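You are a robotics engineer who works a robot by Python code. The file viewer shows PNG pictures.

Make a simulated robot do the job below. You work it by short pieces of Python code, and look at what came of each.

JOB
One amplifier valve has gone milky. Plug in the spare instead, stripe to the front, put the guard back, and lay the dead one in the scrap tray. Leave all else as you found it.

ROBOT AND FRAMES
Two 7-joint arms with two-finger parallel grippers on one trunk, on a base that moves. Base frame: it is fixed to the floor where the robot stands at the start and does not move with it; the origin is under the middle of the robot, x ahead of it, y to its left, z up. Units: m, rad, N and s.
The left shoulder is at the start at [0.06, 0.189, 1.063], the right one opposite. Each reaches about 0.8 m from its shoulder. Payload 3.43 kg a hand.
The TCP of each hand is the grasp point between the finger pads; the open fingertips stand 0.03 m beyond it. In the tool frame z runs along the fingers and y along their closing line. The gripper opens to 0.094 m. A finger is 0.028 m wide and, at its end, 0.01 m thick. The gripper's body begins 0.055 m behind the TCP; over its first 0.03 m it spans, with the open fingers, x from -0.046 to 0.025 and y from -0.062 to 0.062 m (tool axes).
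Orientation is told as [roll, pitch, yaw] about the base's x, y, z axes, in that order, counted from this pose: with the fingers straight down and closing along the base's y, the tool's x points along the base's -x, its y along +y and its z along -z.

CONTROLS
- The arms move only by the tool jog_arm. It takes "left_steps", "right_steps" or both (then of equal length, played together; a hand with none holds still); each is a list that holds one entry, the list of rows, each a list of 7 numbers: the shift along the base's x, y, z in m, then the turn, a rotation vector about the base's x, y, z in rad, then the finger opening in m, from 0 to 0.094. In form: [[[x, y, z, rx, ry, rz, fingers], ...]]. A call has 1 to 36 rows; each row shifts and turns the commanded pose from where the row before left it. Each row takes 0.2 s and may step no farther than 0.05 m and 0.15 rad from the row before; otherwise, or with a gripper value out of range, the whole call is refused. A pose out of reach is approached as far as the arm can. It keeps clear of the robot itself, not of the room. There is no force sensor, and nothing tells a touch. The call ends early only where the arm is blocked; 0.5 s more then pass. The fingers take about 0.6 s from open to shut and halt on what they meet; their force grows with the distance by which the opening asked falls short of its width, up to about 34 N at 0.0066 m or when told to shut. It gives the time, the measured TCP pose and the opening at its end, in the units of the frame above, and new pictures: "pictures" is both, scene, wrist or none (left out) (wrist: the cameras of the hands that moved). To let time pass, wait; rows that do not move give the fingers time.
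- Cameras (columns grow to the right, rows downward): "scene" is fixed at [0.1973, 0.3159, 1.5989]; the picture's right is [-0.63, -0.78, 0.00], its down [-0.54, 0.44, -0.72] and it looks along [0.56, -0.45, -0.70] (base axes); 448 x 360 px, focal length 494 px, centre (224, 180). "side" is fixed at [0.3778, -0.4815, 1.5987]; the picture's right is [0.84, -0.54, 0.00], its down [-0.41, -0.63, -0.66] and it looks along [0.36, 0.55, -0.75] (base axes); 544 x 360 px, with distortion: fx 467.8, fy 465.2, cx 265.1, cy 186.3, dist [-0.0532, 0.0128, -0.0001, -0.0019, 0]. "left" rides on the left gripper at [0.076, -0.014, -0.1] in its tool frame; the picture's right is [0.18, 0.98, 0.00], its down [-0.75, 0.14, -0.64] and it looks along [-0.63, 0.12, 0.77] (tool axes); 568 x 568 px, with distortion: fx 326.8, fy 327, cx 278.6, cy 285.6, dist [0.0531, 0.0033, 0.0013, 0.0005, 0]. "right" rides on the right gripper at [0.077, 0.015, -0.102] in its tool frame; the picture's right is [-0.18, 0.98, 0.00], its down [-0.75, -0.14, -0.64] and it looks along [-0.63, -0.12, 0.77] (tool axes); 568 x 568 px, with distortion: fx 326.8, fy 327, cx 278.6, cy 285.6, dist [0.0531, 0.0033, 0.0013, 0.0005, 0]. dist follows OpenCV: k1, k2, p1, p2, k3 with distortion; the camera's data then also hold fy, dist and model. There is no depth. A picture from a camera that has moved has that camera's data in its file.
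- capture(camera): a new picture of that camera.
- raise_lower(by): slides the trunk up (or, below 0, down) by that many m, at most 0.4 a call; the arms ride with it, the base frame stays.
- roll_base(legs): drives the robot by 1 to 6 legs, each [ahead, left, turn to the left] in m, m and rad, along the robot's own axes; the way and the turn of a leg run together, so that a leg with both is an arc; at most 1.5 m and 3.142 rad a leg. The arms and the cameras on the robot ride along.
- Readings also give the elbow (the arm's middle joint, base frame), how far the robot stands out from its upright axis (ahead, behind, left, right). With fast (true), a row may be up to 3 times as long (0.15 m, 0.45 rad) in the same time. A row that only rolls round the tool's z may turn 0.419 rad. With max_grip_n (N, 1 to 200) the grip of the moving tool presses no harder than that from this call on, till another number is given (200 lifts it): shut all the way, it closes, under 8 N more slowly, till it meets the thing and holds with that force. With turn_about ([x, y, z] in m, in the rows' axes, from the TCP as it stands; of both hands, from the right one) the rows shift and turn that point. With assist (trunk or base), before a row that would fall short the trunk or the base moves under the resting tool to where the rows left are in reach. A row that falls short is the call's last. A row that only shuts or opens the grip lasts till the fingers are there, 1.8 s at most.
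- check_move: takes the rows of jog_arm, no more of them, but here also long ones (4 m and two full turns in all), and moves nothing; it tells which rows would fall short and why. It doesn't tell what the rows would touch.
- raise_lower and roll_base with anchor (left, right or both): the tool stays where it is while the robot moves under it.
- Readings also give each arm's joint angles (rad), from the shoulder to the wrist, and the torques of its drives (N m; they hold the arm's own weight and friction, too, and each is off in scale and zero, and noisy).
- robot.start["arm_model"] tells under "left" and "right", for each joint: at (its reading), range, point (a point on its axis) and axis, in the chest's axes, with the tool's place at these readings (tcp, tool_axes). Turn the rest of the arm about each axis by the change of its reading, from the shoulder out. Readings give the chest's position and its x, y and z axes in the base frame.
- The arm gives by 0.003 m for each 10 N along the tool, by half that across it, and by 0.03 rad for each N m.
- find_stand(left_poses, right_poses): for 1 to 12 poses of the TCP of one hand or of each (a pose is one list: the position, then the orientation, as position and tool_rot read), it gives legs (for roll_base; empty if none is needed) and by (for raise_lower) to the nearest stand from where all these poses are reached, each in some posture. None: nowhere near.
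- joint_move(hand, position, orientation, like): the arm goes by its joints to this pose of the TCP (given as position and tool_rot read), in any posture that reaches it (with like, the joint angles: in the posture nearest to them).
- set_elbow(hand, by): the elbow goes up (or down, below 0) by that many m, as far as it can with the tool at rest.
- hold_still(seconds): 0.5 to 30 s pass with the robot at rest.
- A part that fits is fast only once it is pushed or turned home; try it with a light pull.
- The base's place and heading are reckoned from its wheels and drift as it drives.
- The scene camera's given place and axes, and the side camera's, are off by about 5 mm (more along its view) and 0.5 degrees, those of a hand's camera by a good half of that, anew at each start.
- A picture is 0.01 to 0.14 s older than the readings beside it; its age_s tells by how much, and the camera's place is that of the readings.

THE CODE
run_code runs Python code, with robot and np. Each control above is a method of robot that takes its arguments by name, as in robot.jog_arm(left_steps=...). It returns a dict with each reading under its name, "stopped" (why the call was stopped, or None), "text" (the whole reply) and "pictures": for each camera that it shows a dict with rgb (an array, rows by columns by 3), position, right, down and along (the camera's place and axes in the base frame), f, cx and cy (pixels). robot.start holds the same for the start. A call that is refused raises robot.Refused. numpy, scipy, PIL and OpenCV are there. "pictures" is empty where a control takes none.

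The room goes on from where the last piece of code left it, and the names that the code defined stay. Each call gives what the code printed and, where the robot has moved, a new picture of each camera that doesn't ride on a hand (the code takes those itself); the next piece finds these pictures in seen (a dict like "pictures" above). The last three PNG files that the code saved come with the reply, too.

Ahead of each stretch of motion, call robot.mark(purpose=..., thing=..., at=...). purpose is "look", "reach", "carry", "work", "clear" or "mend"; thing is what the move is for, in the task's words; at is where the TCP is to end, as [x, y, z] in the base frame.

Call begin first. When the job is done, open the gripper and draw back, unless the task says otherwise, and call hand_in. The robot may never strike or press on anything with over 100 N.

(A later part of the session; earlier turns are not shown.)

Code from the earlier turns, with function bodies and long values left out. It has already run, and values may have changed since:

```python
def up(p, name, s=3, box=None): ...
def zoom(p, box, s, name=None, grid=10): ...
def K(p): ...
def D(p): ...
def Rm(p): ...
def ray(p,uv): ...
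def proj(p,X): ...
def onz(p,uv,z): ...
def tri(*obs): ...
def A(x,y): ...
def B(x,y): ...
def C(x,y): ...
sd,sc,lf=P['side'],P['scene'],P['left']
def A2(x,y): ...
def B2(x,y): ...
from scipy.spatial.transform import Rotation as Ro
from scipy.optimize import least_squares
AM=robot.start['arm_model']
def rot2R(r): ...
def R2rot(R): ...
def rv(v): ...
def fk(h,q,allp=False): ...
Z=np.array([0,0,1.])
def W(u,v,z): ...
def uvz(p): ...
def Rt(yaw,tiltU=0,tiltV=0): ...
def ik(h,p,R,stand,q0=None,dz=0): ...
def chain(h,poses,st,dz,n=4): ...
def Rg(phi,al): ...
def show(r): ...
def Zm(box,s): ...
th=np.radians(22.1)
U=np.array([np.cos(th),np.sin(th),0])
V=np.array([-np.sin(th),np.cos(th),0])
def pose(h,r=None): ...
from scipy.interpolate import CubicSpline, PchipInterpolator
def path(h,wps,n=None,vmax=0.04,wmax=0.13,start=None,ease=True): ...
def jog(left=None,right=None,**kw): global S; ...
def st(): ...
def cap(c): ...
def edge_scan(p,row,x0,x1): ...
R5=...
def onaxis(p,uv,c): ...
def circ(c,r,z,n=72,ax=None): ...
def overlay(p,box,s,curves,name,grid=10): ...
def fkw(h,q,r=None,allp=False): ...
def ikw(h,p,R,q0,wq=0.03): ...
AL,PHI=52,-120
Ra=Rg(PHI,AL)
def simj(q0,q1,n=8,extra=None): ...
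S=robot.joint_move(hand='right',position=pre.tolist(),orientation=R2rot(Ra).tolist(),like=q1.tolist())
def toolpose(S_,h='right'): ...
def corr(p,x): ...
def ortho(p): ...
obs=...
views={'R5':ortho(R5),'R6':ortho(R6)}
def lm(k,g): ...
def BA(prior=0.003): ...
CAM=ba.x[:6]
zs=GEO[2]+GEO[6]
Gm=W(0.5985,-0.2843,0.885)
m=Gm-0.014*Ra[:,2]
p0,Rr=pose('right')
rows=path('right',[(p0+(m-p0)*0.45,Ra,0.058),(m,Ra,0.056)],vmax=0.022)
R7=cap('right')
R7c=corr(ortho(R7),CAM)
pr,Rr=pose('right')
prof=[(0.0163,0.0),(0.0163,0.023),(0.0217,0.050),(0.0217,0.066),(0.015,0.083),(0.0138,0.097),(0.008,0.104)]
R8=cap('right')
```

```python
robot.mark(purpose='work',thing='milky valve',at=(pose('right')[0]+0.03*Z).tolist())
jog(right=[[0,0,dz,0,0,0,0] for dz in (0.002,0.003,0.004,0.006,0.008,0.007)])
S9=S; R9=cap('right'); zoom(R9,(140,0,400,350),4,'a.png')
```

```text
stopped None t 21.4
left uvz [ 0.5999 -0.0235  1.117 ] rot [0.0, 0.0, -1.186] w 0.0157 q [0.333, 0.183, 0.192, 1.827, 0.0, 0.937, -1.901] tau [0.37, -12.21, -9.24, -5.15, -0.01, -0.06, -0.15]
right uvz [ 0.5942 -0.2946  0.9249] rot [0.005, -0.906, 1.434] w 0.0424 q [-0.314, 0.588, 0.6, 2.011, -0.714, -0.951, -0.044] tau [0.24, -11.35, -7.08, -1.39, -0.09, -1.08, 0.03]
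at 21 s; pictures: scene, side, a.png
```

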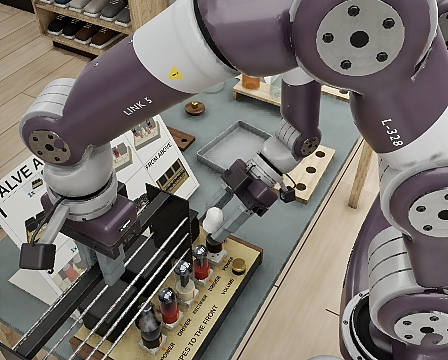

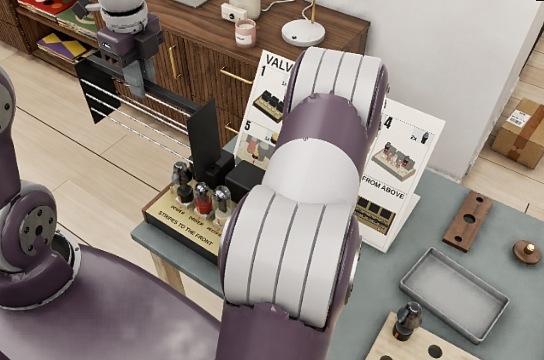

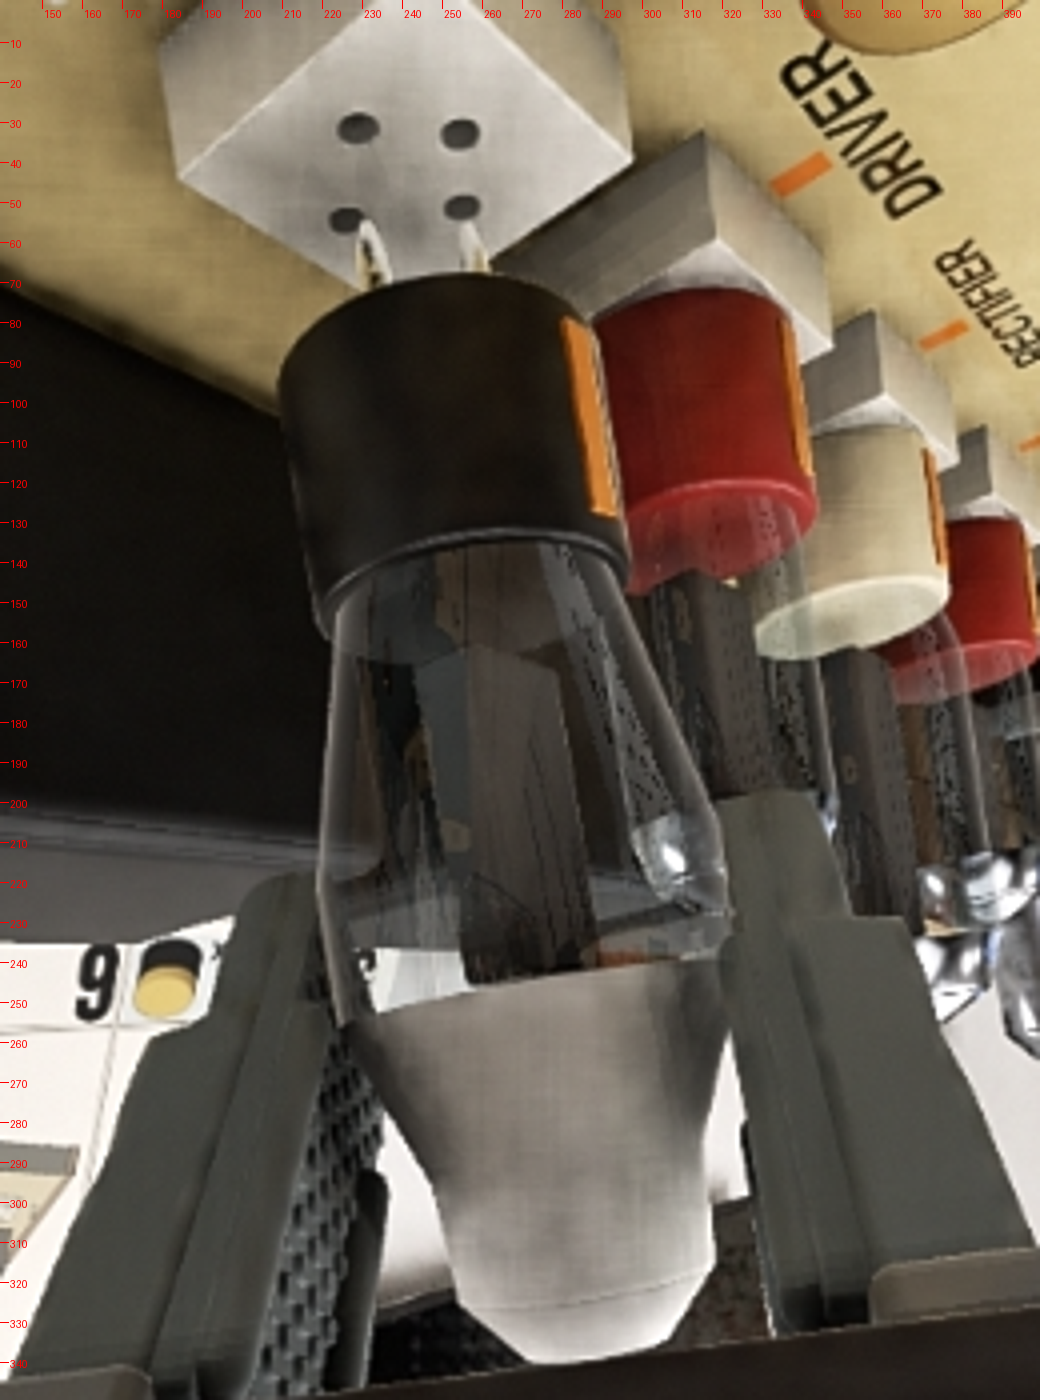

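```python
z7=Zm((140,0),6); z9=Zm((140,0),4)
obs['R7']=[(('s',0,-1,-1,1),z7(722,499)),(('s',0,-1,1,1),z7(1014,686)),(('s',0,1,-1,1),z7(349,731)),(('s',0,-1,-1,0),z7(696,283)),(('s',0,1,-1,0),z7(322,553)),(('s',0,-1,1,0),z7(990,505)),
 (('s',1,-1,-1,1),z7(1134,757)),(('s',1,-1,1,1),z7(1297,860)),(('s',1,-1,-1,0),z7(1113,602)),(('s',2,-1,-1,1),z7(1367,906)),(('s',2,-1,1,1),z7(1474,971)),(('s',2,-1,-1,0),z7(1353,784)),
 (('m',0),z7(918,366)),(('m',1),z7(1253,643)),(('m',2),z7(1455,804)),(('p',1),z7(191,602)),(('p',0),z7(122,190))]
views['R7']=ortho(R7); views['R9']=ortho(R9)
obs['R9']=[(('s',0,1,-1,1),z9(178,178)),(('s',0,-1,1,1),z9(634,159)),(('s',1,-1,-1,1),z9(718,240)),(('s',1,-1,1,1),z9(833,346)),(('s',1,-1,-1,0),z9(703,132)),(('s',2,-1,-1,1),z9(885,394)),(('s',2,-1,-1,0),z9(873,311)),(('s',2,-1,1,1),z9(959,461)),(('m',1),z9(801,173)),(('m',2),z9(944,335))]
ba=BA(); CAM=ba.x[:6]; GEO=ba.x[6:16]; zs=GEO[2]+GEO[6]; SOCK=W(GEO[0],GEO[1],zs)
PV={n:corr(corr(views[n],CAM),ba.x[18+6*i:24+6*i]) for i,n in enumerate(obs)}
H=np.array([onz(PV['R9'],z9(*q),zs) for q in [(358,128),(460,133),(345,220),(462,207)]])
for h_ in H:
    d=uvz(h_-SOCK); print('hole',d[:2],np.hypot(*d[:2]).round(4),np.degrees(np.arctan2(d[1],d[0])).round(1))
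zoom(R9,(170,0,310,100),10,'a.png')
zoom(PV['R5'],(120,215,270,305),8,'b.png')
for n,v in {'floor BL':[(sd,A2(483,150)),(sc,B2(140,410))],'floor BR':[(sd,A2(922,447)),(sc,B2(438,178))],'tray bottom FL':[(sd,A2(299,345)),(sc,B2(378,598))],'block hole bottom':[(sd,A2(246,487)),(sc,B2(585,617))]}.items(): print(n,*tri(*v))
```

```text
rms 0.6773509785812231 max 2.5343945781786843
cam [ 0.0011 -0.0005 -0.0011  0.0013  0.0055  0.003 ] [0.0005 0.0006 0.0007 0.0019 0.0028 0.0018]
geo [ 0.5994 -0.2843  0.8133 -0.0021  0.052   0.0167  0.0121  0.0215  0.0433
  0.0203  0.014   0.0296]
sig [0.0006 0.0008 0.0008 0.0029 0.0002 0.0001 0.0001 0.0001 0.0002 0.0002
 0.0003 0.0006]
per view [[-0.0004 -0.0004 -0.0005  0.0007 -0.0004  0.0001]
 [ 0.0003 -0.0002 -0.0001  0.0008  0.0013 -0.0004]
 [-0.0002  0.0003  0.0002 -0.0002 -0.0005 -0.    ]
 [ 0.0003  0.0002  0.     -0.001  -0.      0.0012]]
hole [-0.0001 -0.008 ] 0.008 -90.4
hole [-0.0065 -0.    ] 0.0065 -179.9
hole [ 0.0098 -0.0001] 0.0098 -0.6
hole [0.    0.008] 0.008 89.7
floor BL [ 0.9516 -0.2271  0.7791] [[-0.1, 0.1], [-0.1, -0.1]]
floor BR [ 0.996  -0.3864  0.7662] [[-0.5, 0.7], [-0.4, -0.5]]
tray bottom FL [ 0.8543 -0.2427  0.7613] [[-0.2, 0.2], [-0.2, -0.2]]
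block hole bottom [ 0.7968 -0.275   0.7763] [[-0.0, 0.0], [-0.0, -0.0]]
at 21 s; pictures: a.png, b.png
```

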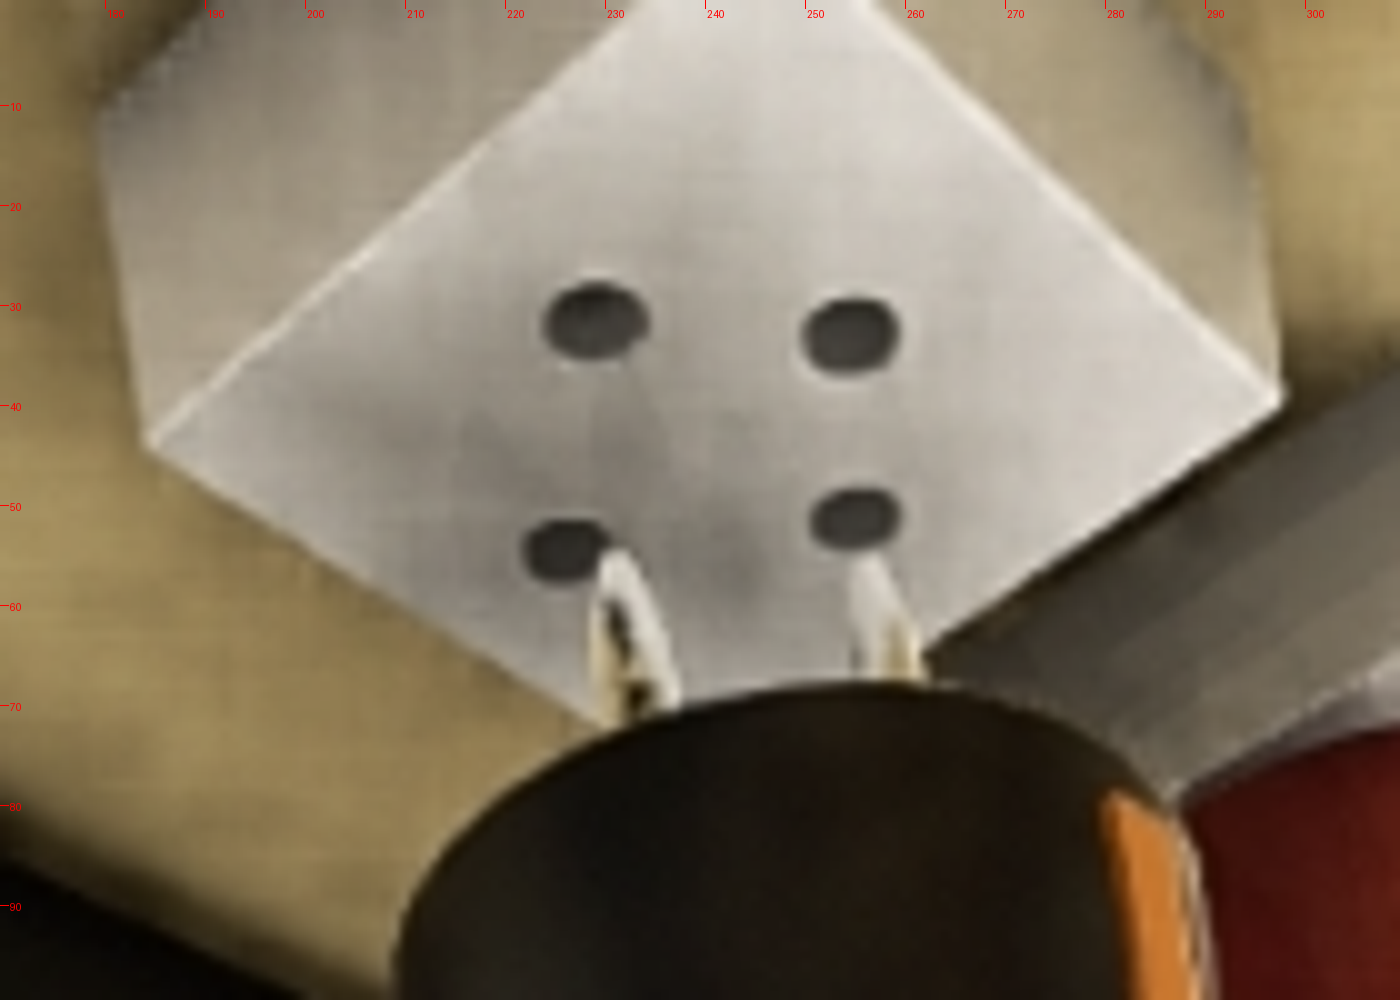

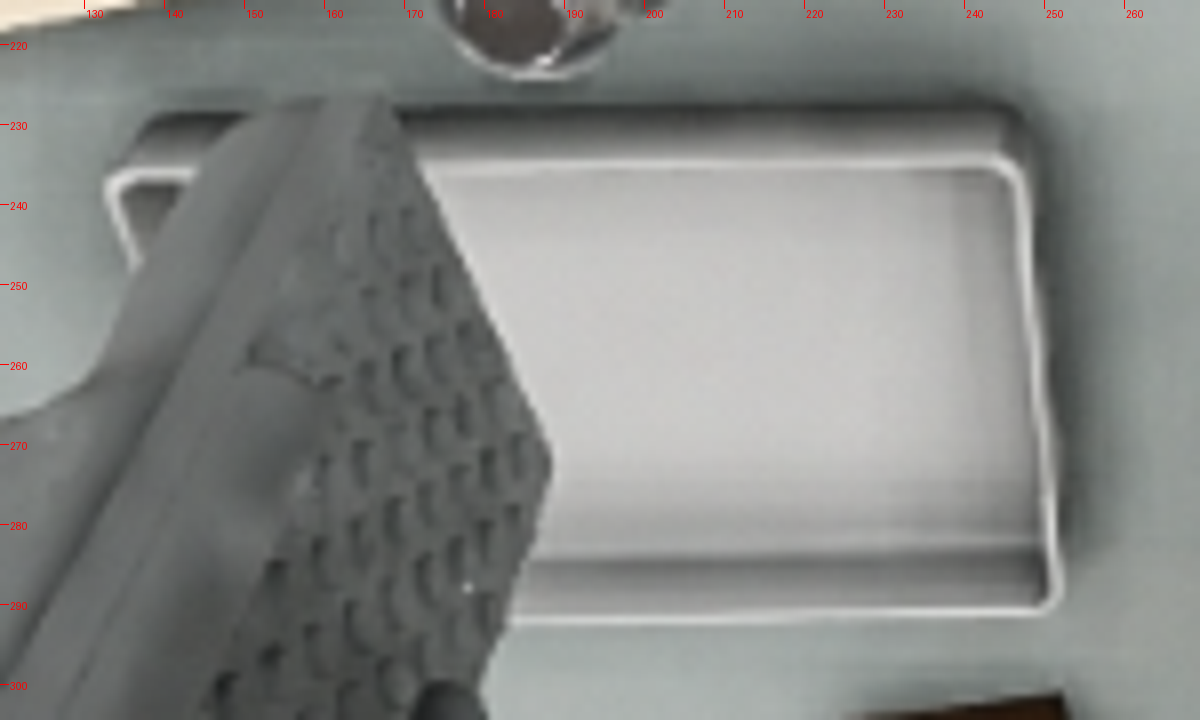

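```python
zt=Zm((120,215),8)
TR=[onz(PV['R5'],zt(*q),0.785) for q in [(1020,163),(106,178),(1062,608)]]
print([uvz(x) for x in TR]); TC=(TR[1]+TR[2])/2; tl=TR[0]-TR[1]; print('centre',uvz(TC),'long axis az',np.degrees(np.arctan2(*uvz(tl)[[1,0]])),np.linalg.norm(tl),np.linalg.norm(TR[2]-TR[0]))
print('floor back edge z', [ (z,uvz(onz(PV['R5'],zt(800,556),z))) for z in (0.76,0.765)], uvz(onz(PV['R5'],zt(800,617),0.785)))
def vframe(x): return np.array(x[:3]), rv([x[3],x[4],0])@rv(Z*(th+x[5]))
def polydist(q,C):
    a_,b_=C[:-1],C[1:]; d=b_-a_; t=np.clip(((q-a_)*d).sum(1)/np.maximum((d*d).sum(1),1e-12),0,1); n=a_+t[:,None]*d; e=np.linalg.norm(q-n,axis=1); i=e.argmin()
    return e[i]*np.sign(d[i,0]*(q-a_[i])[1]-d[i,1]*(q-a_[i])[0])
def vcirc(x,r,h,n=90):
    o,R=vframe(x); return o+circ([0,0],r,h,n)@R.T
def vres(x,cam,items):
    o,R=vframe(x); out=[]
    for it in items:
        if it[0]=='c':
            C_=proj(cam,vcirc(x,it[1],it[2])); out+=[polydist(np.array(q),C_) for q in it[3]]
        if it[0]=='s':
            for q in it[2]:
                c_,d=ray(cam,q); n=np.cross(R[:,2],d); n/=np.linalg.norm(n); out.append((abs((c_-o)@n)-it[1])*cam['f']/np.linalg.norm(c_-o))
        if it[0]=='p': out+=list(proj(cam,o+R@np.array(it[1]))[0]-it[2])
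    return np.array(out)
it7=[('c',0.0165,0,[z7(*q) for q in [(470,697),(530,640),(620,603),(730,588),(830,603),(890,635)]]),
     ('s',0.0165,[z7(*q) for q in [(459,740),(470,870),(485,980),(950,790),(968,940)]]),
     ('s',0.0217,[Zm((170,80),5)(*q) for q in [(268,860),(279,950),(772,760),(790,900)]]),
     ('c',0.0215,0.066,[Zm((170,80),5)(*q) for q in [(400,993),(550,971),(700,950)]])]
x7=np.r_[SOCK,0,0,GEO[3]]; print(vres(x7,PV['R7'],it7).round(1))
for n,q in dict(bl=(881,649),br=(913,660),tl=(917,935),tr=(953,940)).items():
    o,d=ray(PV['R7'],z7(*q))
    for r_ in (0.0165,0.017):
        oo=(o-SOCK)[:2]; t=min(np.roots([d[:2]@d[:2],2*oo@d[:2],oo@oo-r_**2])); X=uvz(o+t*d-SOCK); print(n,r_,X,np.degrees(np.arctan2(X[1],X[0])))
z10=Zm((170,0),10)
it9=[('c',0.0165,0,[z10(*q) for q in [(420,870),(500,790),(610,733),(740,696),(880,681),(1020,705),(1120,762)]]),
     ('s',0.0165,[z9(*q) for q in [(280,420),(296,520),(616,440),(629,530)]]),
     ('s',0.0217,[z9(*q) for q in [(318,900),(334,1000),(722,840),(729,930)]]),
     ('c',0.0215,0.066,[z9(*q) for q in [(420,1001),(530,981),(650,963)]])]
r=least_squares(lambda x: np.r_[vres(x,PV['R9'],it9),x[5]*10],np.r_[SOCK+0.02*Z,0,0,0],x_scale=0.001); x9=r.x; print('held',uvz(x9[:3]),x9[3:],r.fun.round(1))
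o9,Rv9=vframe(x9)
for l,q in [((0,-0.008),(617,550)),((-0.0065,0),(868,556))]:
    rr=least_squares(lambda h:proj(PV['R9'],o9+Rv9@np.array([*l,h[0]]))[0]-z10(*q),[-0.01]); print('pin len',rr.x,rr.fun)
p9,Rt9=toolpose(S9); oT=Rt9.T@(o9-p9); RT=Rt9.T@Rv9; print('valve in tool',oT,RT[:,2])
```

```text
[array([ 0.6972, -0.537 ,  0.785 ]), array([ 0.6676, -0.7096,  0.785 ]), array([ 0.8093, -0.5559,  0.785 ])]
centre [ 0.7384 -0.6327  0.785 ] long axis az 80.28603018527726 0.17511567493414212 0.11364594433105141
floor back edge z [(0.76, array([ 0.8029, -0.6174,  0.76  ])), (0.765, array([ 0.799 , -0.6156,  0.765 ]))] [ 0.8005 -0.6133  0.785 ]
[-1.5 -2.4 -2.8 -3.1 -3.7 -3.5 -0.   1.3  1.7  1.1  0.6  0.4  0.9  0.3
 -0.1  1.2  1.1  1.6]
bl 0.0165 [-0.0165 -0.001   0.0033] -176.42178964960434
bl 0.017 [-0.0169 -0.0018  0.0037] -173.99847860531742
br 0.0165 [-0.0161  0.0035  0.0024] 167.62777235453962
br 0.017 [-0.0169  0.0022  0.0031] 172.4281139938241
tl 0.0165 [-0.0164 -0.0016  0.0218] -174.4991530207134
tl 0.017 [-0.0168 -0.0023  0.0221] -172.24505053635184
tr 0.0165 [-0.0161  0.0036  0.0209] 167.4687094333663
tr 0.017 [-0.0168  0.0023  0.0214] 172.30782137291507
held [ 0.6003 -0.2843  0.8458] [ 0.0068 -0.0113 -0.0018] [ 0.6  0.2 -0.3 -0.4 -0.  -0.2 -0.5  0.9  1.2  1.8  1.6 -0.5 -0.3  0.3
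 -1.2  0.3 -0.1  0.3 -0. ]
pin len [-0.0123] [-0.6911  0.1149]
pin len [-0.0123] [-0.5928  0.0946]
valve in tool [ 0.0549 -0.0004  0.0582] [-0.7819  0.0134 -0.6233]
at 21 s; pictures: none, as the robot has not moved
```

```python
def laypose(az,el,zfloor,shift=0.0,side=0.0):
    a_=np.cos(np.radians(el))*(np.cos(np.radians(az))*U+np.sin(np.radians(az))*V)+np.sin(np.radians(el))*Z
    R=Rg(az-180,AL-90+el)
    cur=R@RT[:,2]; R=rv(np.cross(cur,a_))@R
    tlu=tl/np.linalg.norm(tl)
    c=TC+tlu*shift+np.cross(tlu,Z)*side; c[2]=zfloor+0.0217
    o=c-a_*0.05
    return o-R@oT, R
pL,RLy=laypose(88,5,0.765); print(uvz(pL),uvz(RLy@RT[:,2]),R2rot(RLy))
HP=[np.array([x,y,0.03]) for x in(-.014,.014) for y in(-.035,.035)]+[np.array([x,y,-0.055]) for x in(-.046,.025) for y in(-.062,.062)]+[np.array([x,y,z]) for x in(-.075,.04) for y in(-.035,.035) for z in(-.09,-.15)]+[np.array([.077+dx,.015+dy,-.102+dz]) for dx in(-.025,.03) for dy in(-.03,.03) for dz in(-.03,.02)]
VP=[oT+RT@np.array([r_*np.cos(t),r_*np.sin(t),h_]) for r_,h_ in[(0.01,-0.0125),(0.0168,0),(0.0217,0.05),(0.0217,0.066),(0.014,0.1)] for t in np.arange(0,6.28,0.785)]
def dbox(X,lo,hi): return np.linalg.norm(np.maximum(0,np.maximum(np.array(lo)-X,X-np.array(hi))),axis=1).min()
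CARD=np.array([[0.757+(0.90-0.757)*s_,v_,0.765+0.265*s_] for s_ in np.linspace(0,1,30) for v_ in np.linspace(-0.487,-0.05,45)])
def clear(p,R,held=True,VPs=None):
    X=np.array([uvz(p+R@q) for q in HP+((VPs or VP) if held else [])])
    return dict(trafo=dbox(X,[.654,-.32,0],[.72,0,.886]),amp=dbox(X,[.52,-.36,0],[.74,0,.816]),pin=dbox(X,[.597,-.331,0],[.603,-.325,.835]),knob=dbox(X,[.533,-.297,0],[.56,-.27,.836]),drv=dbox(X,[.586,-.245,0],[.613,-.1,.912]),spare=dbox(X,[.583,-.608,0],[.627,-.564,.885]),card=np.linalg.norm(X[:,None]-CARD[None],axis=2).min(),low=X[:,2].min())
def simj(q0,q1,n=10,held=True):
    for k in np.linspace(0,1,n+1):
        p,R,ps=fkw('right',q0+(q1-q0)*k,allp=True)
        print(round(k,2),uvz(p).round(3),{k_:round(float(v),3) for k_,v in clear(p,R,held).items()})
up1=p9+Z*0.03-V*0.02
qa,e=ikw('right',up1,Rt9,np.array(S['right_joint angles'])); print(qa,e)
qb,e=ikw('right',pL+Z*0.05,RLy,np.array([-.06,1.3,-.1,1.35,-.9,.85,-.75])); print(qb,e)
print(ikw('right',pL,RLy,qb), clear(pL,RLy))
simj(np.array(S['right_joint angles']),qb); print(); simj(qa,qb)
```

```text
[ 0.7401 -0.6047  0.8005] [0.0348 0.9956 0.0872] [0.0013 0.5857 1.909 ]
[-0.2375  0.4838  0.5597  2.1046 -0.8165 -0.9118 -0.0032] 0.0
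[-0.0529  1.3095 -0.1382  1.4107 -0.8446  0.8255 -0.8018] 0.0
(array([-0.053 ,  1.4463, -0.13  ,  1.2973, -0.867 ,  0.8049, -0.7691]), np.float64(0.0)) {'trafo': np.float64(0.13777812644925508), 'amp': np.float64(0.11915769325678813), 'pin': np.float64(0.17442089529068375), 'knob': np.float64(0.22660131695732108), 'drv': np.float64(0.23479373310990218), 'spare': np.float64(0.051720172258327146), 'card': np.float64(0.014119775733893659), 'low': np.float64(0.7658603975726205)}
0.0 [ 0.595 -0.294  0.922] {'trafo': 0.023, 'amp': 0.015, 'pin': 0.026, 'knob': 0.025, 'drv': 0.007, 'spare': 0.135, 'card': 0.16, 'low': 0.831}
0.1 [ 0.618 -0.312  0.898] {'trafo': 0.0, 'amp': 0.0, 'pin': 0.011, 'knob': 0.044, 'drv': 0.024, 'spare': 0.106, 'card': 0.127, 'low': 0.804}
0.2 [ 0.641 -0.335  0.876] {'trafo': 0.0, 'amp': 0.0, 'pin': 0.016, 'knob': 0.06, 'drv': 0.052, 'spare': 0.084, 'card': 0.097, 'low': 0.783}
0.3 [ 0.663 -0.362  0.857] {'trafo': 0.011, 'amp': 0.001, 'pin': 0.04, 'knob': 0.089, 'drv': 0.076, 'spare': 0.07, 'card': 0.071, 'low': 0.767}
0.4 [ 0.683 -0.393  0.843] {'trafo': 0.041, 'amp': 0.003, 'pin': 0.061, 'knob': 0.094, 'drv': 0.096, 'spare': 0.054, 'card': 0.05, 'low': 0.757}
0.5 [ 0.701 -0.426  0.833] {'trafo': 0.049, 'amp': 0.037, 'pin': 0.068, 'knob': 0.115, 'drv': 0.118, 'spare': 0.034, 'card': 0.033, 'low': 0.754}
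0.6 [ 0.716 -0.462  0.828] {'trafo': 0.062, 'amp': 0.067, 'pin': 0.093, 'knob': 0.144, 'drv': 0.146, 'spare': 0.018, 'card': 0.019, 'low': 0.757}
0.7 [ 0.727 -0.499  0.827] {'trafo': 0.086, 'amp': 0.089, 'pin': 0.125, 'knob': 0.176, 'drv': 0.166, 'spare': 0.041, 'card': 0.01, 'low': 0.765}
0.8 [ 0.736 -0.535  0.83 ] {'trafo': 0.11, 'amp': 0.102, 'pin': 0.148, 'knob': 0.2, 'drv': 0.188, 'spare': 0.046, 'card': 0.021, 'low': 0.778}
0.9 [ 0.74  -0.571  0.838] {'trafo': 0.127, 'amp': 0.123, 'pin': 0.173, 'knob': 0.223, 'drv': 0.212, 'spare': 0.047, 'card': 0.024, 'low': 0.795}
1.0 [ 0.74  -0.605  0.851] {'trafo': 0.146, 'amp': 0.148, 'pin': 0.195, 'knob': 0.242, 'drv': 0.236, 'spare': 0.058, 'card': 0.037, 'low': 0.816}

0.0 [ 0.594 -0.315  0.955] {'trafo': 0.037, 'amp': 0.047, 'pin': 0.03, 'knob': 0.041, 'drv': 0.04, 'spare': 0.13, 'card': 0.176, 'low': 0.863}
0.1 [ 0.62  -0.334  0.928] {'trafo': 0.016, 'amp': 0.019, 'pin': 0.016, 'knob': 0.063, 'drv': 0.046, 'spare': 0.103, 'card': 0.139, 'low': 0.835}
0.2 [ 0.644 -0.357  0.904] {'trafo': 0.013, 'amp': 0.005, 'pin': 0.037, 'knob': 0.08, 'drv': 0.074, 'spare': 0.083, 'card': 0.106, 'low': 0.811}
0.3 [ 0.667 -0.384  0.884] {'trafo': 0.03, 'amp': 0.029, 'pin': 0.053, 'knob': 0.105, 'drv': 0.1, 'spare': 0.06, 'card': 0.078, 'low': 0.794}
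0.4 [ 0.687 -0.414  0.867] {'trafo': 0.062, 'amp': 0.031, 'pin': 0.084, 'knob': 0.121, 'drv': 0.121, 'spare': 0.047, 'card': 0.055, 'low': 0.782}
0.5 [ 0.705 -0.446  0.854] {'trafo': 0.075, 'amp': 0.063, 'pin': 0.093, 'knob': 0.137, 'drv': 0.138, 'spare': 0.027, 'card': 0.037, 'low': 0.776}
0.6 [ 0.719 -0.479  0.846] {'trafo': 0.082, 'amp': 0.089, 'pin': 0.113, 'knob': 0.162, 'drv': 0.161, 'spare': 0.034, 'card': 0.024, 'low': 0.776}
0.7 [ 0.73  -0.512  0.841] {'trafo': 0.1, 'amp': 0.106, 'pin': 0.14, 'knob': 0.19, 'drv': 0.18, 'spare': 0.053, 'card': 0.024, 'low': 0.781}
0.8 [ 0.738 -0.545  0.841] {'trafo': 0.121, 'amp': 0.114, 'pin': 0.159, 'knob': 0.209, 'drv': 0.198, 'spare': 0.043, 'card': 0.024, 'low': 0.789}
0.9 [ 0.741 -0.576  0.844] {'trafo': 0.132, 'amp': 0.129, 'pin': 0.179, 'knob': 0.228, 'drv': 0.217, 'spare': 0.049, 'card': 0.029, 'low': 0.801}
1.0 [ 0.74  -0.605  0.851] {'trafo': 0.146, 'amp': 0.148, 'pin': 0.195, 'knob': 0.242, 'drv': 0.236, 'spare': 0.058, 'card': 0.037, 'low': 0.816}
at 21 s; pictures: none, as the robot has not moved
```

```python
print('card corner',uvz(onz(PV['R5'],(289.7,253),0.765)), 'old',uvz([0.8829,-0.167,0.768]))
pL,RLy=laypose(92,5,0.765,shift=-0.008); print(uvz(pL),clear(pL,RLy))
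def blend(h,pts_,qs,qe,s0=0.15,s1=0.92,N=40,Rend=None):
    """TCP follows a spline; wrist joints run linearly; returns poses"""
    pts_=np.array(pts_); T=np.r_[0,np.cumsum(np.linalg.norm(np.diff(pts_,axis=0),axis=1))]; f=PchipInterpolator(T/T[-1],pts_)
    out=[]; q=qs.copy(); pm,Rm0=fkw(h,qs); Rstart=pose(h)[1]
    for s_ in np.linspace(0,1,N+1):
        k=np.clip((s_-s0)/(s1-s0),0,1); k=0.5*k+0.5*(3*k*k-2*k**3); qt=qs+(qe-qs)*k; p=f(s_)
        def res(q_):
            a_,R_=fkw(h,q_); wv=(1-k)**6; we=k**6
            return np.r_[(a_-p)*100,(q_[4:]-qt[4:])*3,(q_[1:4].sum()-qt[1:4].sum())*1.0,(q_[:4]-q[:4])*0.05,Ro.from_matrix(R_@Rstart.T).as_rotvec()*60*wv,Ro.from_matrix(R_@Rend.T).as_rotvec()*60*we]
        rg=np.array(AM[h]['range']); q=least_squares(res,np.clip(q,rg[:,0]+.01,rg[:,1]-.01),bounds=(rg[:,0],rg[:,1])).x
        out.append((p,fkw(h,q)[1],q.copy()))
    return out
endp=pL+Z*0.04
qe,e=ikw('right',endp,RLy,qb)
qs=np.array(S['right_joint angles'])
bl=blend('right',[p9,p9+Z*0.03-V*0.004,W(0.615,-0.38,0.985),W(0.675,-0.51,0.965),W(0.73,-0.60,0.89),endp],qs,qe,Rend=RLy,N=24)
for p,R,q in bl: print(uvz(p).round(3),q.round(2),{k_:round(float(v),3) for k_,v in clear(p,R).items()})
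wps=[(p,R,0) for p,R,q in bl[1:-1]]+[(endp,RLy,0)]
rows=path('right',wps,vmax=0.035,wmax=0.11); print(len(rows)); print(robot.check_move(right_steps=[rows])['text'])
```

```text
card corner [ 0.7567 -0.4791  0.765 ] old [ 0.7552 -0.4869  0.768 ]
[ 0.7368 -0.6125  0.8005] {'trafo': np.float64(0.14791565057395), 'amp': np.float64(0.12760792094988138), 'pin': np.float64(0.17415397237169344), 'knob': np.float64(0.22535352877332337), 'drv': np.float64(0.2388483512608841), 'spare': np.float64(0.04768491419580778), 'card': np.float64(0.025579827490945214), 'low': np.float64(0.7658603975726205)}
[ 0.594 -0.295  0.925] [-0.31  0.59  0.58  2.03 -0.72 -0.95 -0.05] {'trafo': 0.024, 'amp': 0.017, 'pin': 0.026, 'knob': 0.025, 'drv': 0.009, 'spare': 0.134, 'card': 0.162, 'low': 0.833}
[ 0.594 -0.296  0.946] [-0.3   0.64  0.36  2.19 -0.72 -0.95 -0.05] {'trafo': 0.037, 'amp': 0.038, 'pin': 0.035, 'knob': 0.035, 'drv': 0.02, 'spare': 0.14, 'card': 0.171, 'low': 0.854}
[ 0.594 -0.301  0.959] [-0.29  0.72  0.15  2.34 -0.74 -0.95 -0.05] {'trafo': 0.037, 'amp': 0.051, 'pin': 0.04, 'knob': 0.044, 'drv': 0.029, 'spare': 0.143, 'card': 0.177, 'low': 0.867}
[ 0.597 -0.313  0.968] [-0.24  0.87 -0.19  2.53 -0.78 -0.95 -0.06] {'trafo': 0.035, 'amp': 0.06, 'pin': 0.043, 'knob': 0.052, 'drv': 0.04, 'spare': 0.138, 'card': 0.18, 'low': 0.876}
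[ 0.601 -0.331  0.976] [-0.17  0.85 -0.22  2.55 -0.86 -0.94 -0.04] {'trafo': 0.032, 'amp': 0.068, 'pin': 0.049, 'knob': 0.065, 'drv': 0.059, 'spare': 0.129, 'card': 0.18, 'low': 0.884}
[ 0.606 -0.352  0.982] [-0.1   0.83 -0.22  2.55 -0.95 -0.92 -0.02] {'trafo': 0.035, 'amp': 0.074, 'pin': 0.055, 'knob': 0.08, 'drv': 0.08, 'spare': 0.115, 'card': 0.178, 'low': 0.89}
[ 0.612 -0.372  0.985] [-0.02  0.82 -0.22  2.53 -1.03 -0.91  0.  ] {'trafo': 0.043, 'amp': 0.077, 'pin': 0.063, 'knob': 0.096, 'drv': 0.1, 'spare': 0.1, 'card': 0.174, 'low': 0.893}
[ 0.618 -0.389  0.985] [ 0.04  0.82 -0.22  2.52 -1.09 -0.9   0.01] {'trafo': 0.054, 'amp': 0.078, 'pin': 0.073, 'knob': 0.111, 'drv': 0.118, 'spare': 0.087, 'card': 0.168, 'low': 0.893}
[ 0.625 -0.406  0.984] [ 0.09  0.83 -0.22  2.5  -1.13 -0.89  0.01] {'trafo': 0.067, 'amp': 0.081, 'pin': 0.086, 'knob': 0.127, 'drv': 0.132, 'spare': 0.077, 'card': 0.161, 'low': 0.892}
[ 0.632 -0.424  0.982] [ 0.13  0.82 -0.22  2.49 -1.12 -0.87 -0.02] {'trafo': 0.083, 'amp': 0.089, 'pin': 0.102, 'knob': 0.145, 'drv': 0.146, 'spare': 0.071, 'card': 0.152, 'low': 0.89}
[ 0.64  -0.441  0.98 ] [ 0.13  0.8  -0.22  2.5  -1.02 -0.79 -0.1 ] {'trafo': 0.107, 'amp': 0.103, 'pin': 0.124, 'knob': 0.168, 'drv': 0.161, 'spare': 0.075, 'card': 0.142, 'low': 0.887}
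[ 0.648 -0.458  0.977] [ 0.07  0.74 -0.22  2.49 -0.87 -0.59 -0.2 ] {'trafo': 0.119, 'amp': 0.127, 'pin': 0.15, 'knob': 0.187, 'drv': 0.179, 'spare': 0.08, 'card': 0.137, 'low': 0.885}
[ 0.657 -0.475  0.974] [ 0.01  0.7  -0.22  2.41 -0.79 -0.31 -0.31] {'trafo': 0.133, 'amp': 0.15, 'pin': 0.159, 'knob': 0.198, 'drv': 0.2, 'spare': 0.052, 'card': 0.134, 'low': 0.886}
[ 0.665 -0.491  0.97 ] [-0.05  0.71 -0.22  2.31 -0.84 -0.04 -0.44] {'trafo': 0.155, 'amp': 0.158, 'pin': 0.173, 'knob': 0.214, 'drv': 0.211, 'spare': 0.043, 'card': 0.131, 'low': 0.893}
[ 0.673 -0.506  0.966] [-0.12  0.76 -0.22  2.19 -0.92  0.25 -0.54] {'trafo': 0.171, 'amp': 0.176, 'pin': 0.195, 'knob': 0.225, 'drv': 0.209, 'spare': 0.052, 'card': 0.122, 'low': 0.905}
[ 0.681 -0.521  0.961] [-0.19  0.85 -0.22  2.05 -0.93  0.54 -0.59] {'trafo': 0.158, 'amp': 0.185, 'pin': 0.196, 'knob': 0.222, 'drv': 0.2, 'spare': 0.057, 'card': 0.116, 'low': 0.915}
[ 0.69  -0.536  0.954] [-0.2   0.94 -0.22  1.93 -0.9   0.72 -0.65] {'trafo': 0.15, 'amp': 0.187, 'pin': 0.188, 'knob': 0.22, 'drv': 0.202, 'spare': 0.051, 'card': 0.112, 'low': 0.916}
[ 0.7   -0.552  0.944] [-0.18  1.01 -0.22  1.83 -0.87  0.78 -0.71] {'trafo': 0.152, 'amp': 0.181, 'pin': 0.189, 'knob': 0.225, 'drv': 0.206, 'spare': 0.047, 'card': 0.095, 'low': 0.909}
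[ 0.709 -0.566  0.933] [-0.14  1.06 -0.22  1.77 -0.87  0.8  -0.75] {'trafo': 0.157, 'amp': 0.177, 'pin': 0.193, 'knob': 0.232, 'drv': 0.213, 'spare': 0.049, 'card': 0.08, 'low': 0.898}
[ 0.717 -0.579  0.92 ] [-0.11  1.11 -0.22  1.72 -0.87  0.8  -0.78] {'trafo': 0.162, 'amp': 0.174, 'pin': 0.196, 'knob': 0.239, 'drv': 0.22, 'spare': 0.055, 'card': 0.069, 'low': 0.886}
[ 0.724 -0.59   0.907] [-0.09  1.15 -0.22  1.67 -0.88  0.8  -0.79] {'trafo': 0.163, 'amp': 0.172, 'pin': 0.2, 'knob': 0.245, 'drv': 0.227, 'spare': 0.062, 'card': 0.062, 'low': 0.872}
[ 0.729 -0.599  0.893] [-0.07  1.2  -0.22  1.62 -0.89  0.79 -0.8 ] {'trafo': 0.162, 'amp': 0.168, 'pin': 0.202, 'knob': 0.248, 'drv': 0.232, 'spare': 0.058, 'card': 0.059, 'low': 0.858}
[ 0.733 -0.605  0.878] [-0.05  1.24 -0.22  1.59 -0.9   0.78 -0.8 ] {'trafo': 0.159, 'amp': 0.164, 'pin': 0.202, 'knob': 0.246, 'drv': 0.235, 'spare': 0.052, 'card': 0.057, 'low': 0.843}
[ 0.735 -0.609  0.86 ] [-0.04  1.3  -0.22  1.54 -0.92  0.77 -0.79] {'trafo': 0.156, 'amp': 0.158, 'pin': 0.196, 'knob': 0.242, 'drv': 0.237, 'spare': 0.05, 'card': 0.053, 'low': 0.825}
[ 0.737 -0.613  0.841] [-0.04  1.31 -0.13  1.46 -0.93  0.76 -0.78] {'trafo': 0.153, 'amp': 0.153, 'pin': 0.189, 'knob': 0.237, 'drv': 0.239, 'spare': 0.05, 'card': 0.043, 'low': 0.806}
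25
every row is in reach
at 21 s; pictures: scene, side
```

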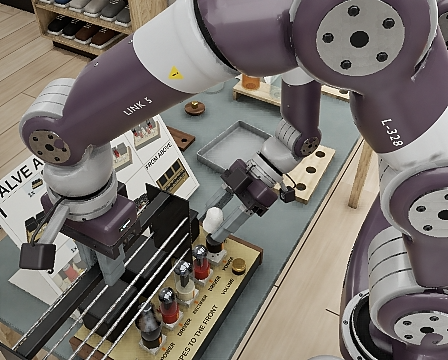

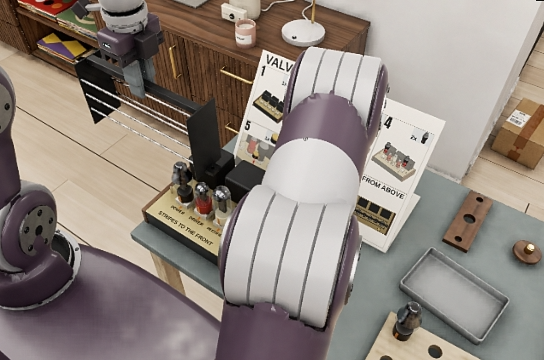

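```python
def blend(h,pts_,qs,qe,Rend,s0=0.1,s1=0.92,N=24,Rstart=None):
    pts_=np.array(pts_); T=np.r_[0,np.cumsum(np.linalg.norm(np.diff(pts_,axis=0),axis=1))]; f=PchipInterpolator(T/T[-1],pts_)
    Rstart=pose(h)[1] if Rstart is None else Rstart
    rg=np.array(AM[h]['range']); out=[]; q=qs.copy()
    for s_ in np.linspace(0,1,N+1):
        k=np.clip((s_-s0)/(s1-s0),0,1); k=0.6*k+0.4*(3*k*k-2*k**3); qt=qs+(qe-qs)*k; p=f(s_)
        def res(q_):
            a_,R_=fkw(h,q_)
            return np.r_[(a_-p)*100,(q_[4:]-qt[4:])*3,(q_[1:4].sum()-qt[1:4].sum())*1.0,(q_[:4]-q[:4])*0.05,Ro.from_matrix(R_@Rstart.T).as_rotvec()*30*max(0,1-k/0.12)**3,Ro.from_matrix(R_@Rend.T).as_rotvec()*30*max(0,1-(1-k)/0.12)**3]
        q=least_squares(res,np.clip(q,rg[:,0]+.01,rg[:,1]-.01),bounds=(rg[:,0],rg[:,1])).x
        out.append((p,fkw(h,q)[1],q.copy()))
    return out
bl=blend('right',[p9,p9+Z*0.03-V*0.004,W(0.625,-0.38,0.98),W(0.68,-0.51,0.962),W(0.73,-0.60,0.89),endp],qs,qe,RLy)
cl=[clear(p,R) for p,R,q in bl]
for (p,R,q),c_ in zip(bl,cl): print(uvz(p).round(3),q.round(2),round(min(v for k_,v in c_.items() if k_!='low'),3),min((v,k_) for k_,v in c_.items())[1])
wps=[(p,R,0) for p,R,q in bl[1:-1]]+[(endp,RLy,0)]
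rows=path('right',wps,vmax=0.035,wmax=0.11); print(len(rows)); ck=robot.check_move(right_steps=[rows]); print(ck['text'])
if 'every row' in ck['text'] and min(min(v for k_,v in c_.items() if k_!='low') for c_ in cl[3:])>0.025:
    robot.mark(purpose='carry',thing='milky valve',at=pL.tolist())
    jog(right=rows); print('want',uvz(endp),R2rot(RLy))
    S10=S; R10=cap('right'); up(R10,'a.png',2)
```

```text
[ 0.594 -0.295  0.925] [-0.31  0.59  0.58  2.03 -0.72 -0.95 -0.05] 0.009 drv
[ 0.594 -0.296  0.946] [-0.3   0.64  0.36  2.2  -0.72 -0.95 -0.05] 0.02 drv
[ 0.595 -0.301  0.958] [-0.29  0.71  0.17  2.33 -0.74 -0.95 -0.05] 0.028 drv
[ 0.598 -0.312  0.966] [-0.25  0.83 -0.11  2.48 -0.77 -0.95 -0.06] 0.033 trafo
[ 0.605 -0.329  0.972] [-0.21  0.83 -0.19  2.53 -0.77 -0.9  -0.07] 0.026 trafo
[ 0.613 -0.349  0.977] [-0.19  0.78 -0.21  2.55 -0.74 -0.78 -0.12] 0.03 trafo
[ 0.621 -0.369  0.98 ] [-0.15  0.75 -0.22  2.54 -0.75 -0.71 -0.15] 0.048 trafo
[ 0.628 -0.387  0.98 ] [-0.13  0.73 -0.22  2.53 -0.76 -0.62 -0.19] 0.067 trafo
[ 0.635 -0.404  0.979] [-0.11  0.71 -0.22  2.5  -0.77 -0.53 -0.23] 0.086 trafo
[ 0.641 -0.421  0.978] [-0.09  0.7  -0.22  2.47 -0.78 -0.43 -0.27] 0.094 trafo
[ 0.649 -0.439  0.976] [-0.08  0.7  -0.22  2.43 -0.79 -0.33 -0.31] 0.084 spare
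[ 0.656 -0.456  0.973] [-0.07  0.7  -0.22  2.39 -0.81 -0.23 -0.36] 0.065 spare
[ 0.663 -0.473  0.97 ] [-0.06  0.71 -0.22  2.34 -0.82 -0.12 -0.4 ] 0.052 spare
[ 0.67  -0.489  0.967] [-0.06  0.73 -0.22  2.28 -0.83 -0.02 -0.45] 0.047 spare
[ 0.677 -0.505  0.963] [-0.06  0.76 -0.22  2.23 -0.85  0.08 -0.49] 0.049 spare
[ 0.685 -0.52   0.959] [-0.06  0.79 -0.22  2.16 -0.86  0.19 -0.54] 0.054 spare
[ 0.693 -0.535  0.952] [-0.06  0.84 -0.22  2.09 -0.87  0.28 -0.58] 0.051 spare
[ 0.702 -0.551  0.943] [-0.06  0.89 -0.22  2.01 -0.89  0.38 -0.62] 0.052 spare
[ 0.71  -0.566  0.932] [-0.05  0.96 -0.22  1.93 -0.9   0.47 -0.66] 0.055 spare
[ 0.718 -0.579  0.919] [-0.05  1.03 -0.22  1.85 -0.91  0.55 -0.69] 0.06 spare
[ 0.724 -0.59   0.906] [-0.06  1.1  -0.22  1.75 -0.93  0.65 -0.73] 0.065 spare
[ 0.729 -0.599  0.893] [-0.07  1.19 -0.22  1.64 -0.91  0.77 -0.78] 0.057 spare
[ 0.733 -0.605  0.878] [-0.05  1.24 -0.22  1.59 -0.91  0.78 -0.8 ] 0.052 spare
[ 0.735 -0.61   0.86 ] [-0.04  1.3  -0.22  1.55 -0.92  0.77 -0.79] 0.05 spare
[ 0.737 -0.613  0.841] [-0.04  1.31 -0.14  1.46 -0.93  0.76 -0.78] 0.043 card
20
every row is in reach
stopped None t 25.8
left uvz [ 0.6003 -0.024   1.117 ] rot [0.0, 0.0, -1.186] w 0.0157 q [0.333, 0.182, 0.192, 1.829, 0.0, 0.937, -1.902] tau [0.45, -12.41, -9.14, -4.91, -0.01, -0.04, -0.16]
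right uvz [ 0.737  -0.6116  0.8409] rot [-0.001, 0.581, 1.973] w 0.0424 q [-0.04, 1.337, -0.178, 1.473, -0.923, 0.757, -0.784] tau [-0.05, -17.52, -8.75, -3.06, -0.38, 0.52, 0.04]
want [ 0.7368 -0.6125  0.8405] [0.0013 0.5857 1.9788]
at 26 s; pictures: scene, side, a.png
```

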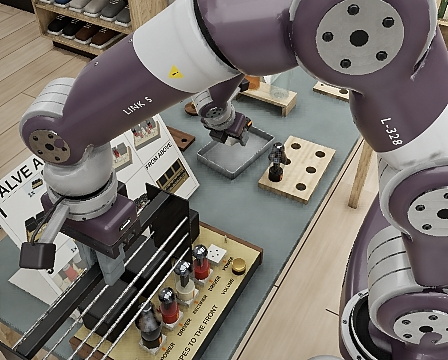

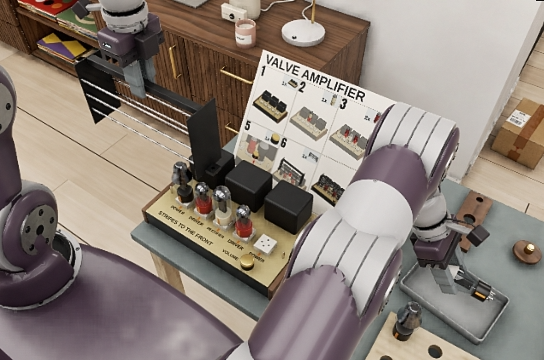

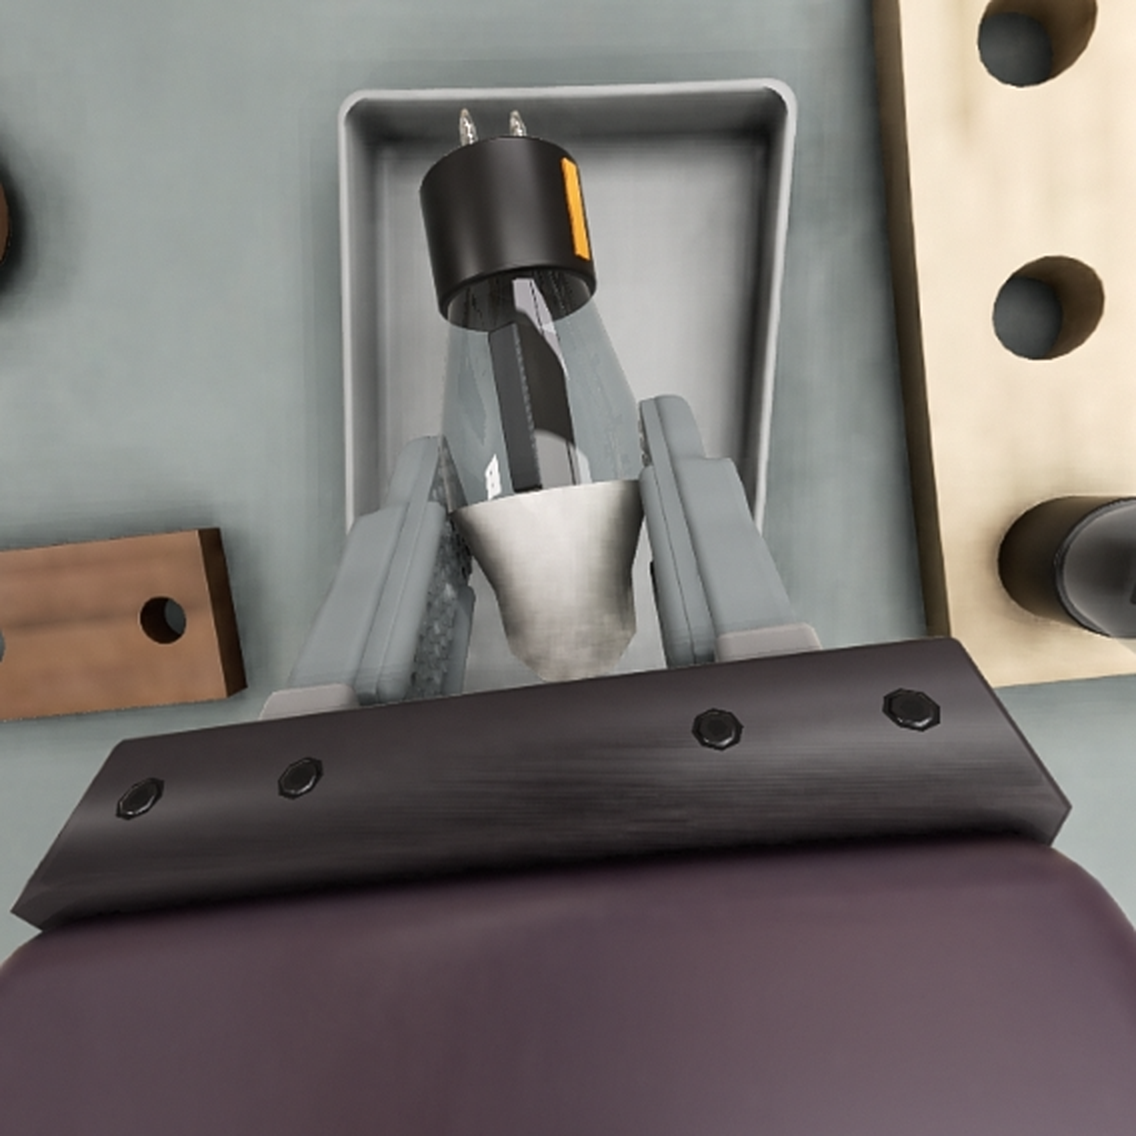

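```python
PV['R10']=corr(ortho(R10),CAM)
zoom(R10,(160,30,410,130),6,'a.png'); zoom(R10,(420,0,568,350),4,'b.png'); zoom(R5,(30,90,250,240),6,'c.png')
```

```text
at 26 s; pictures: a.png, b.png, c.png
```

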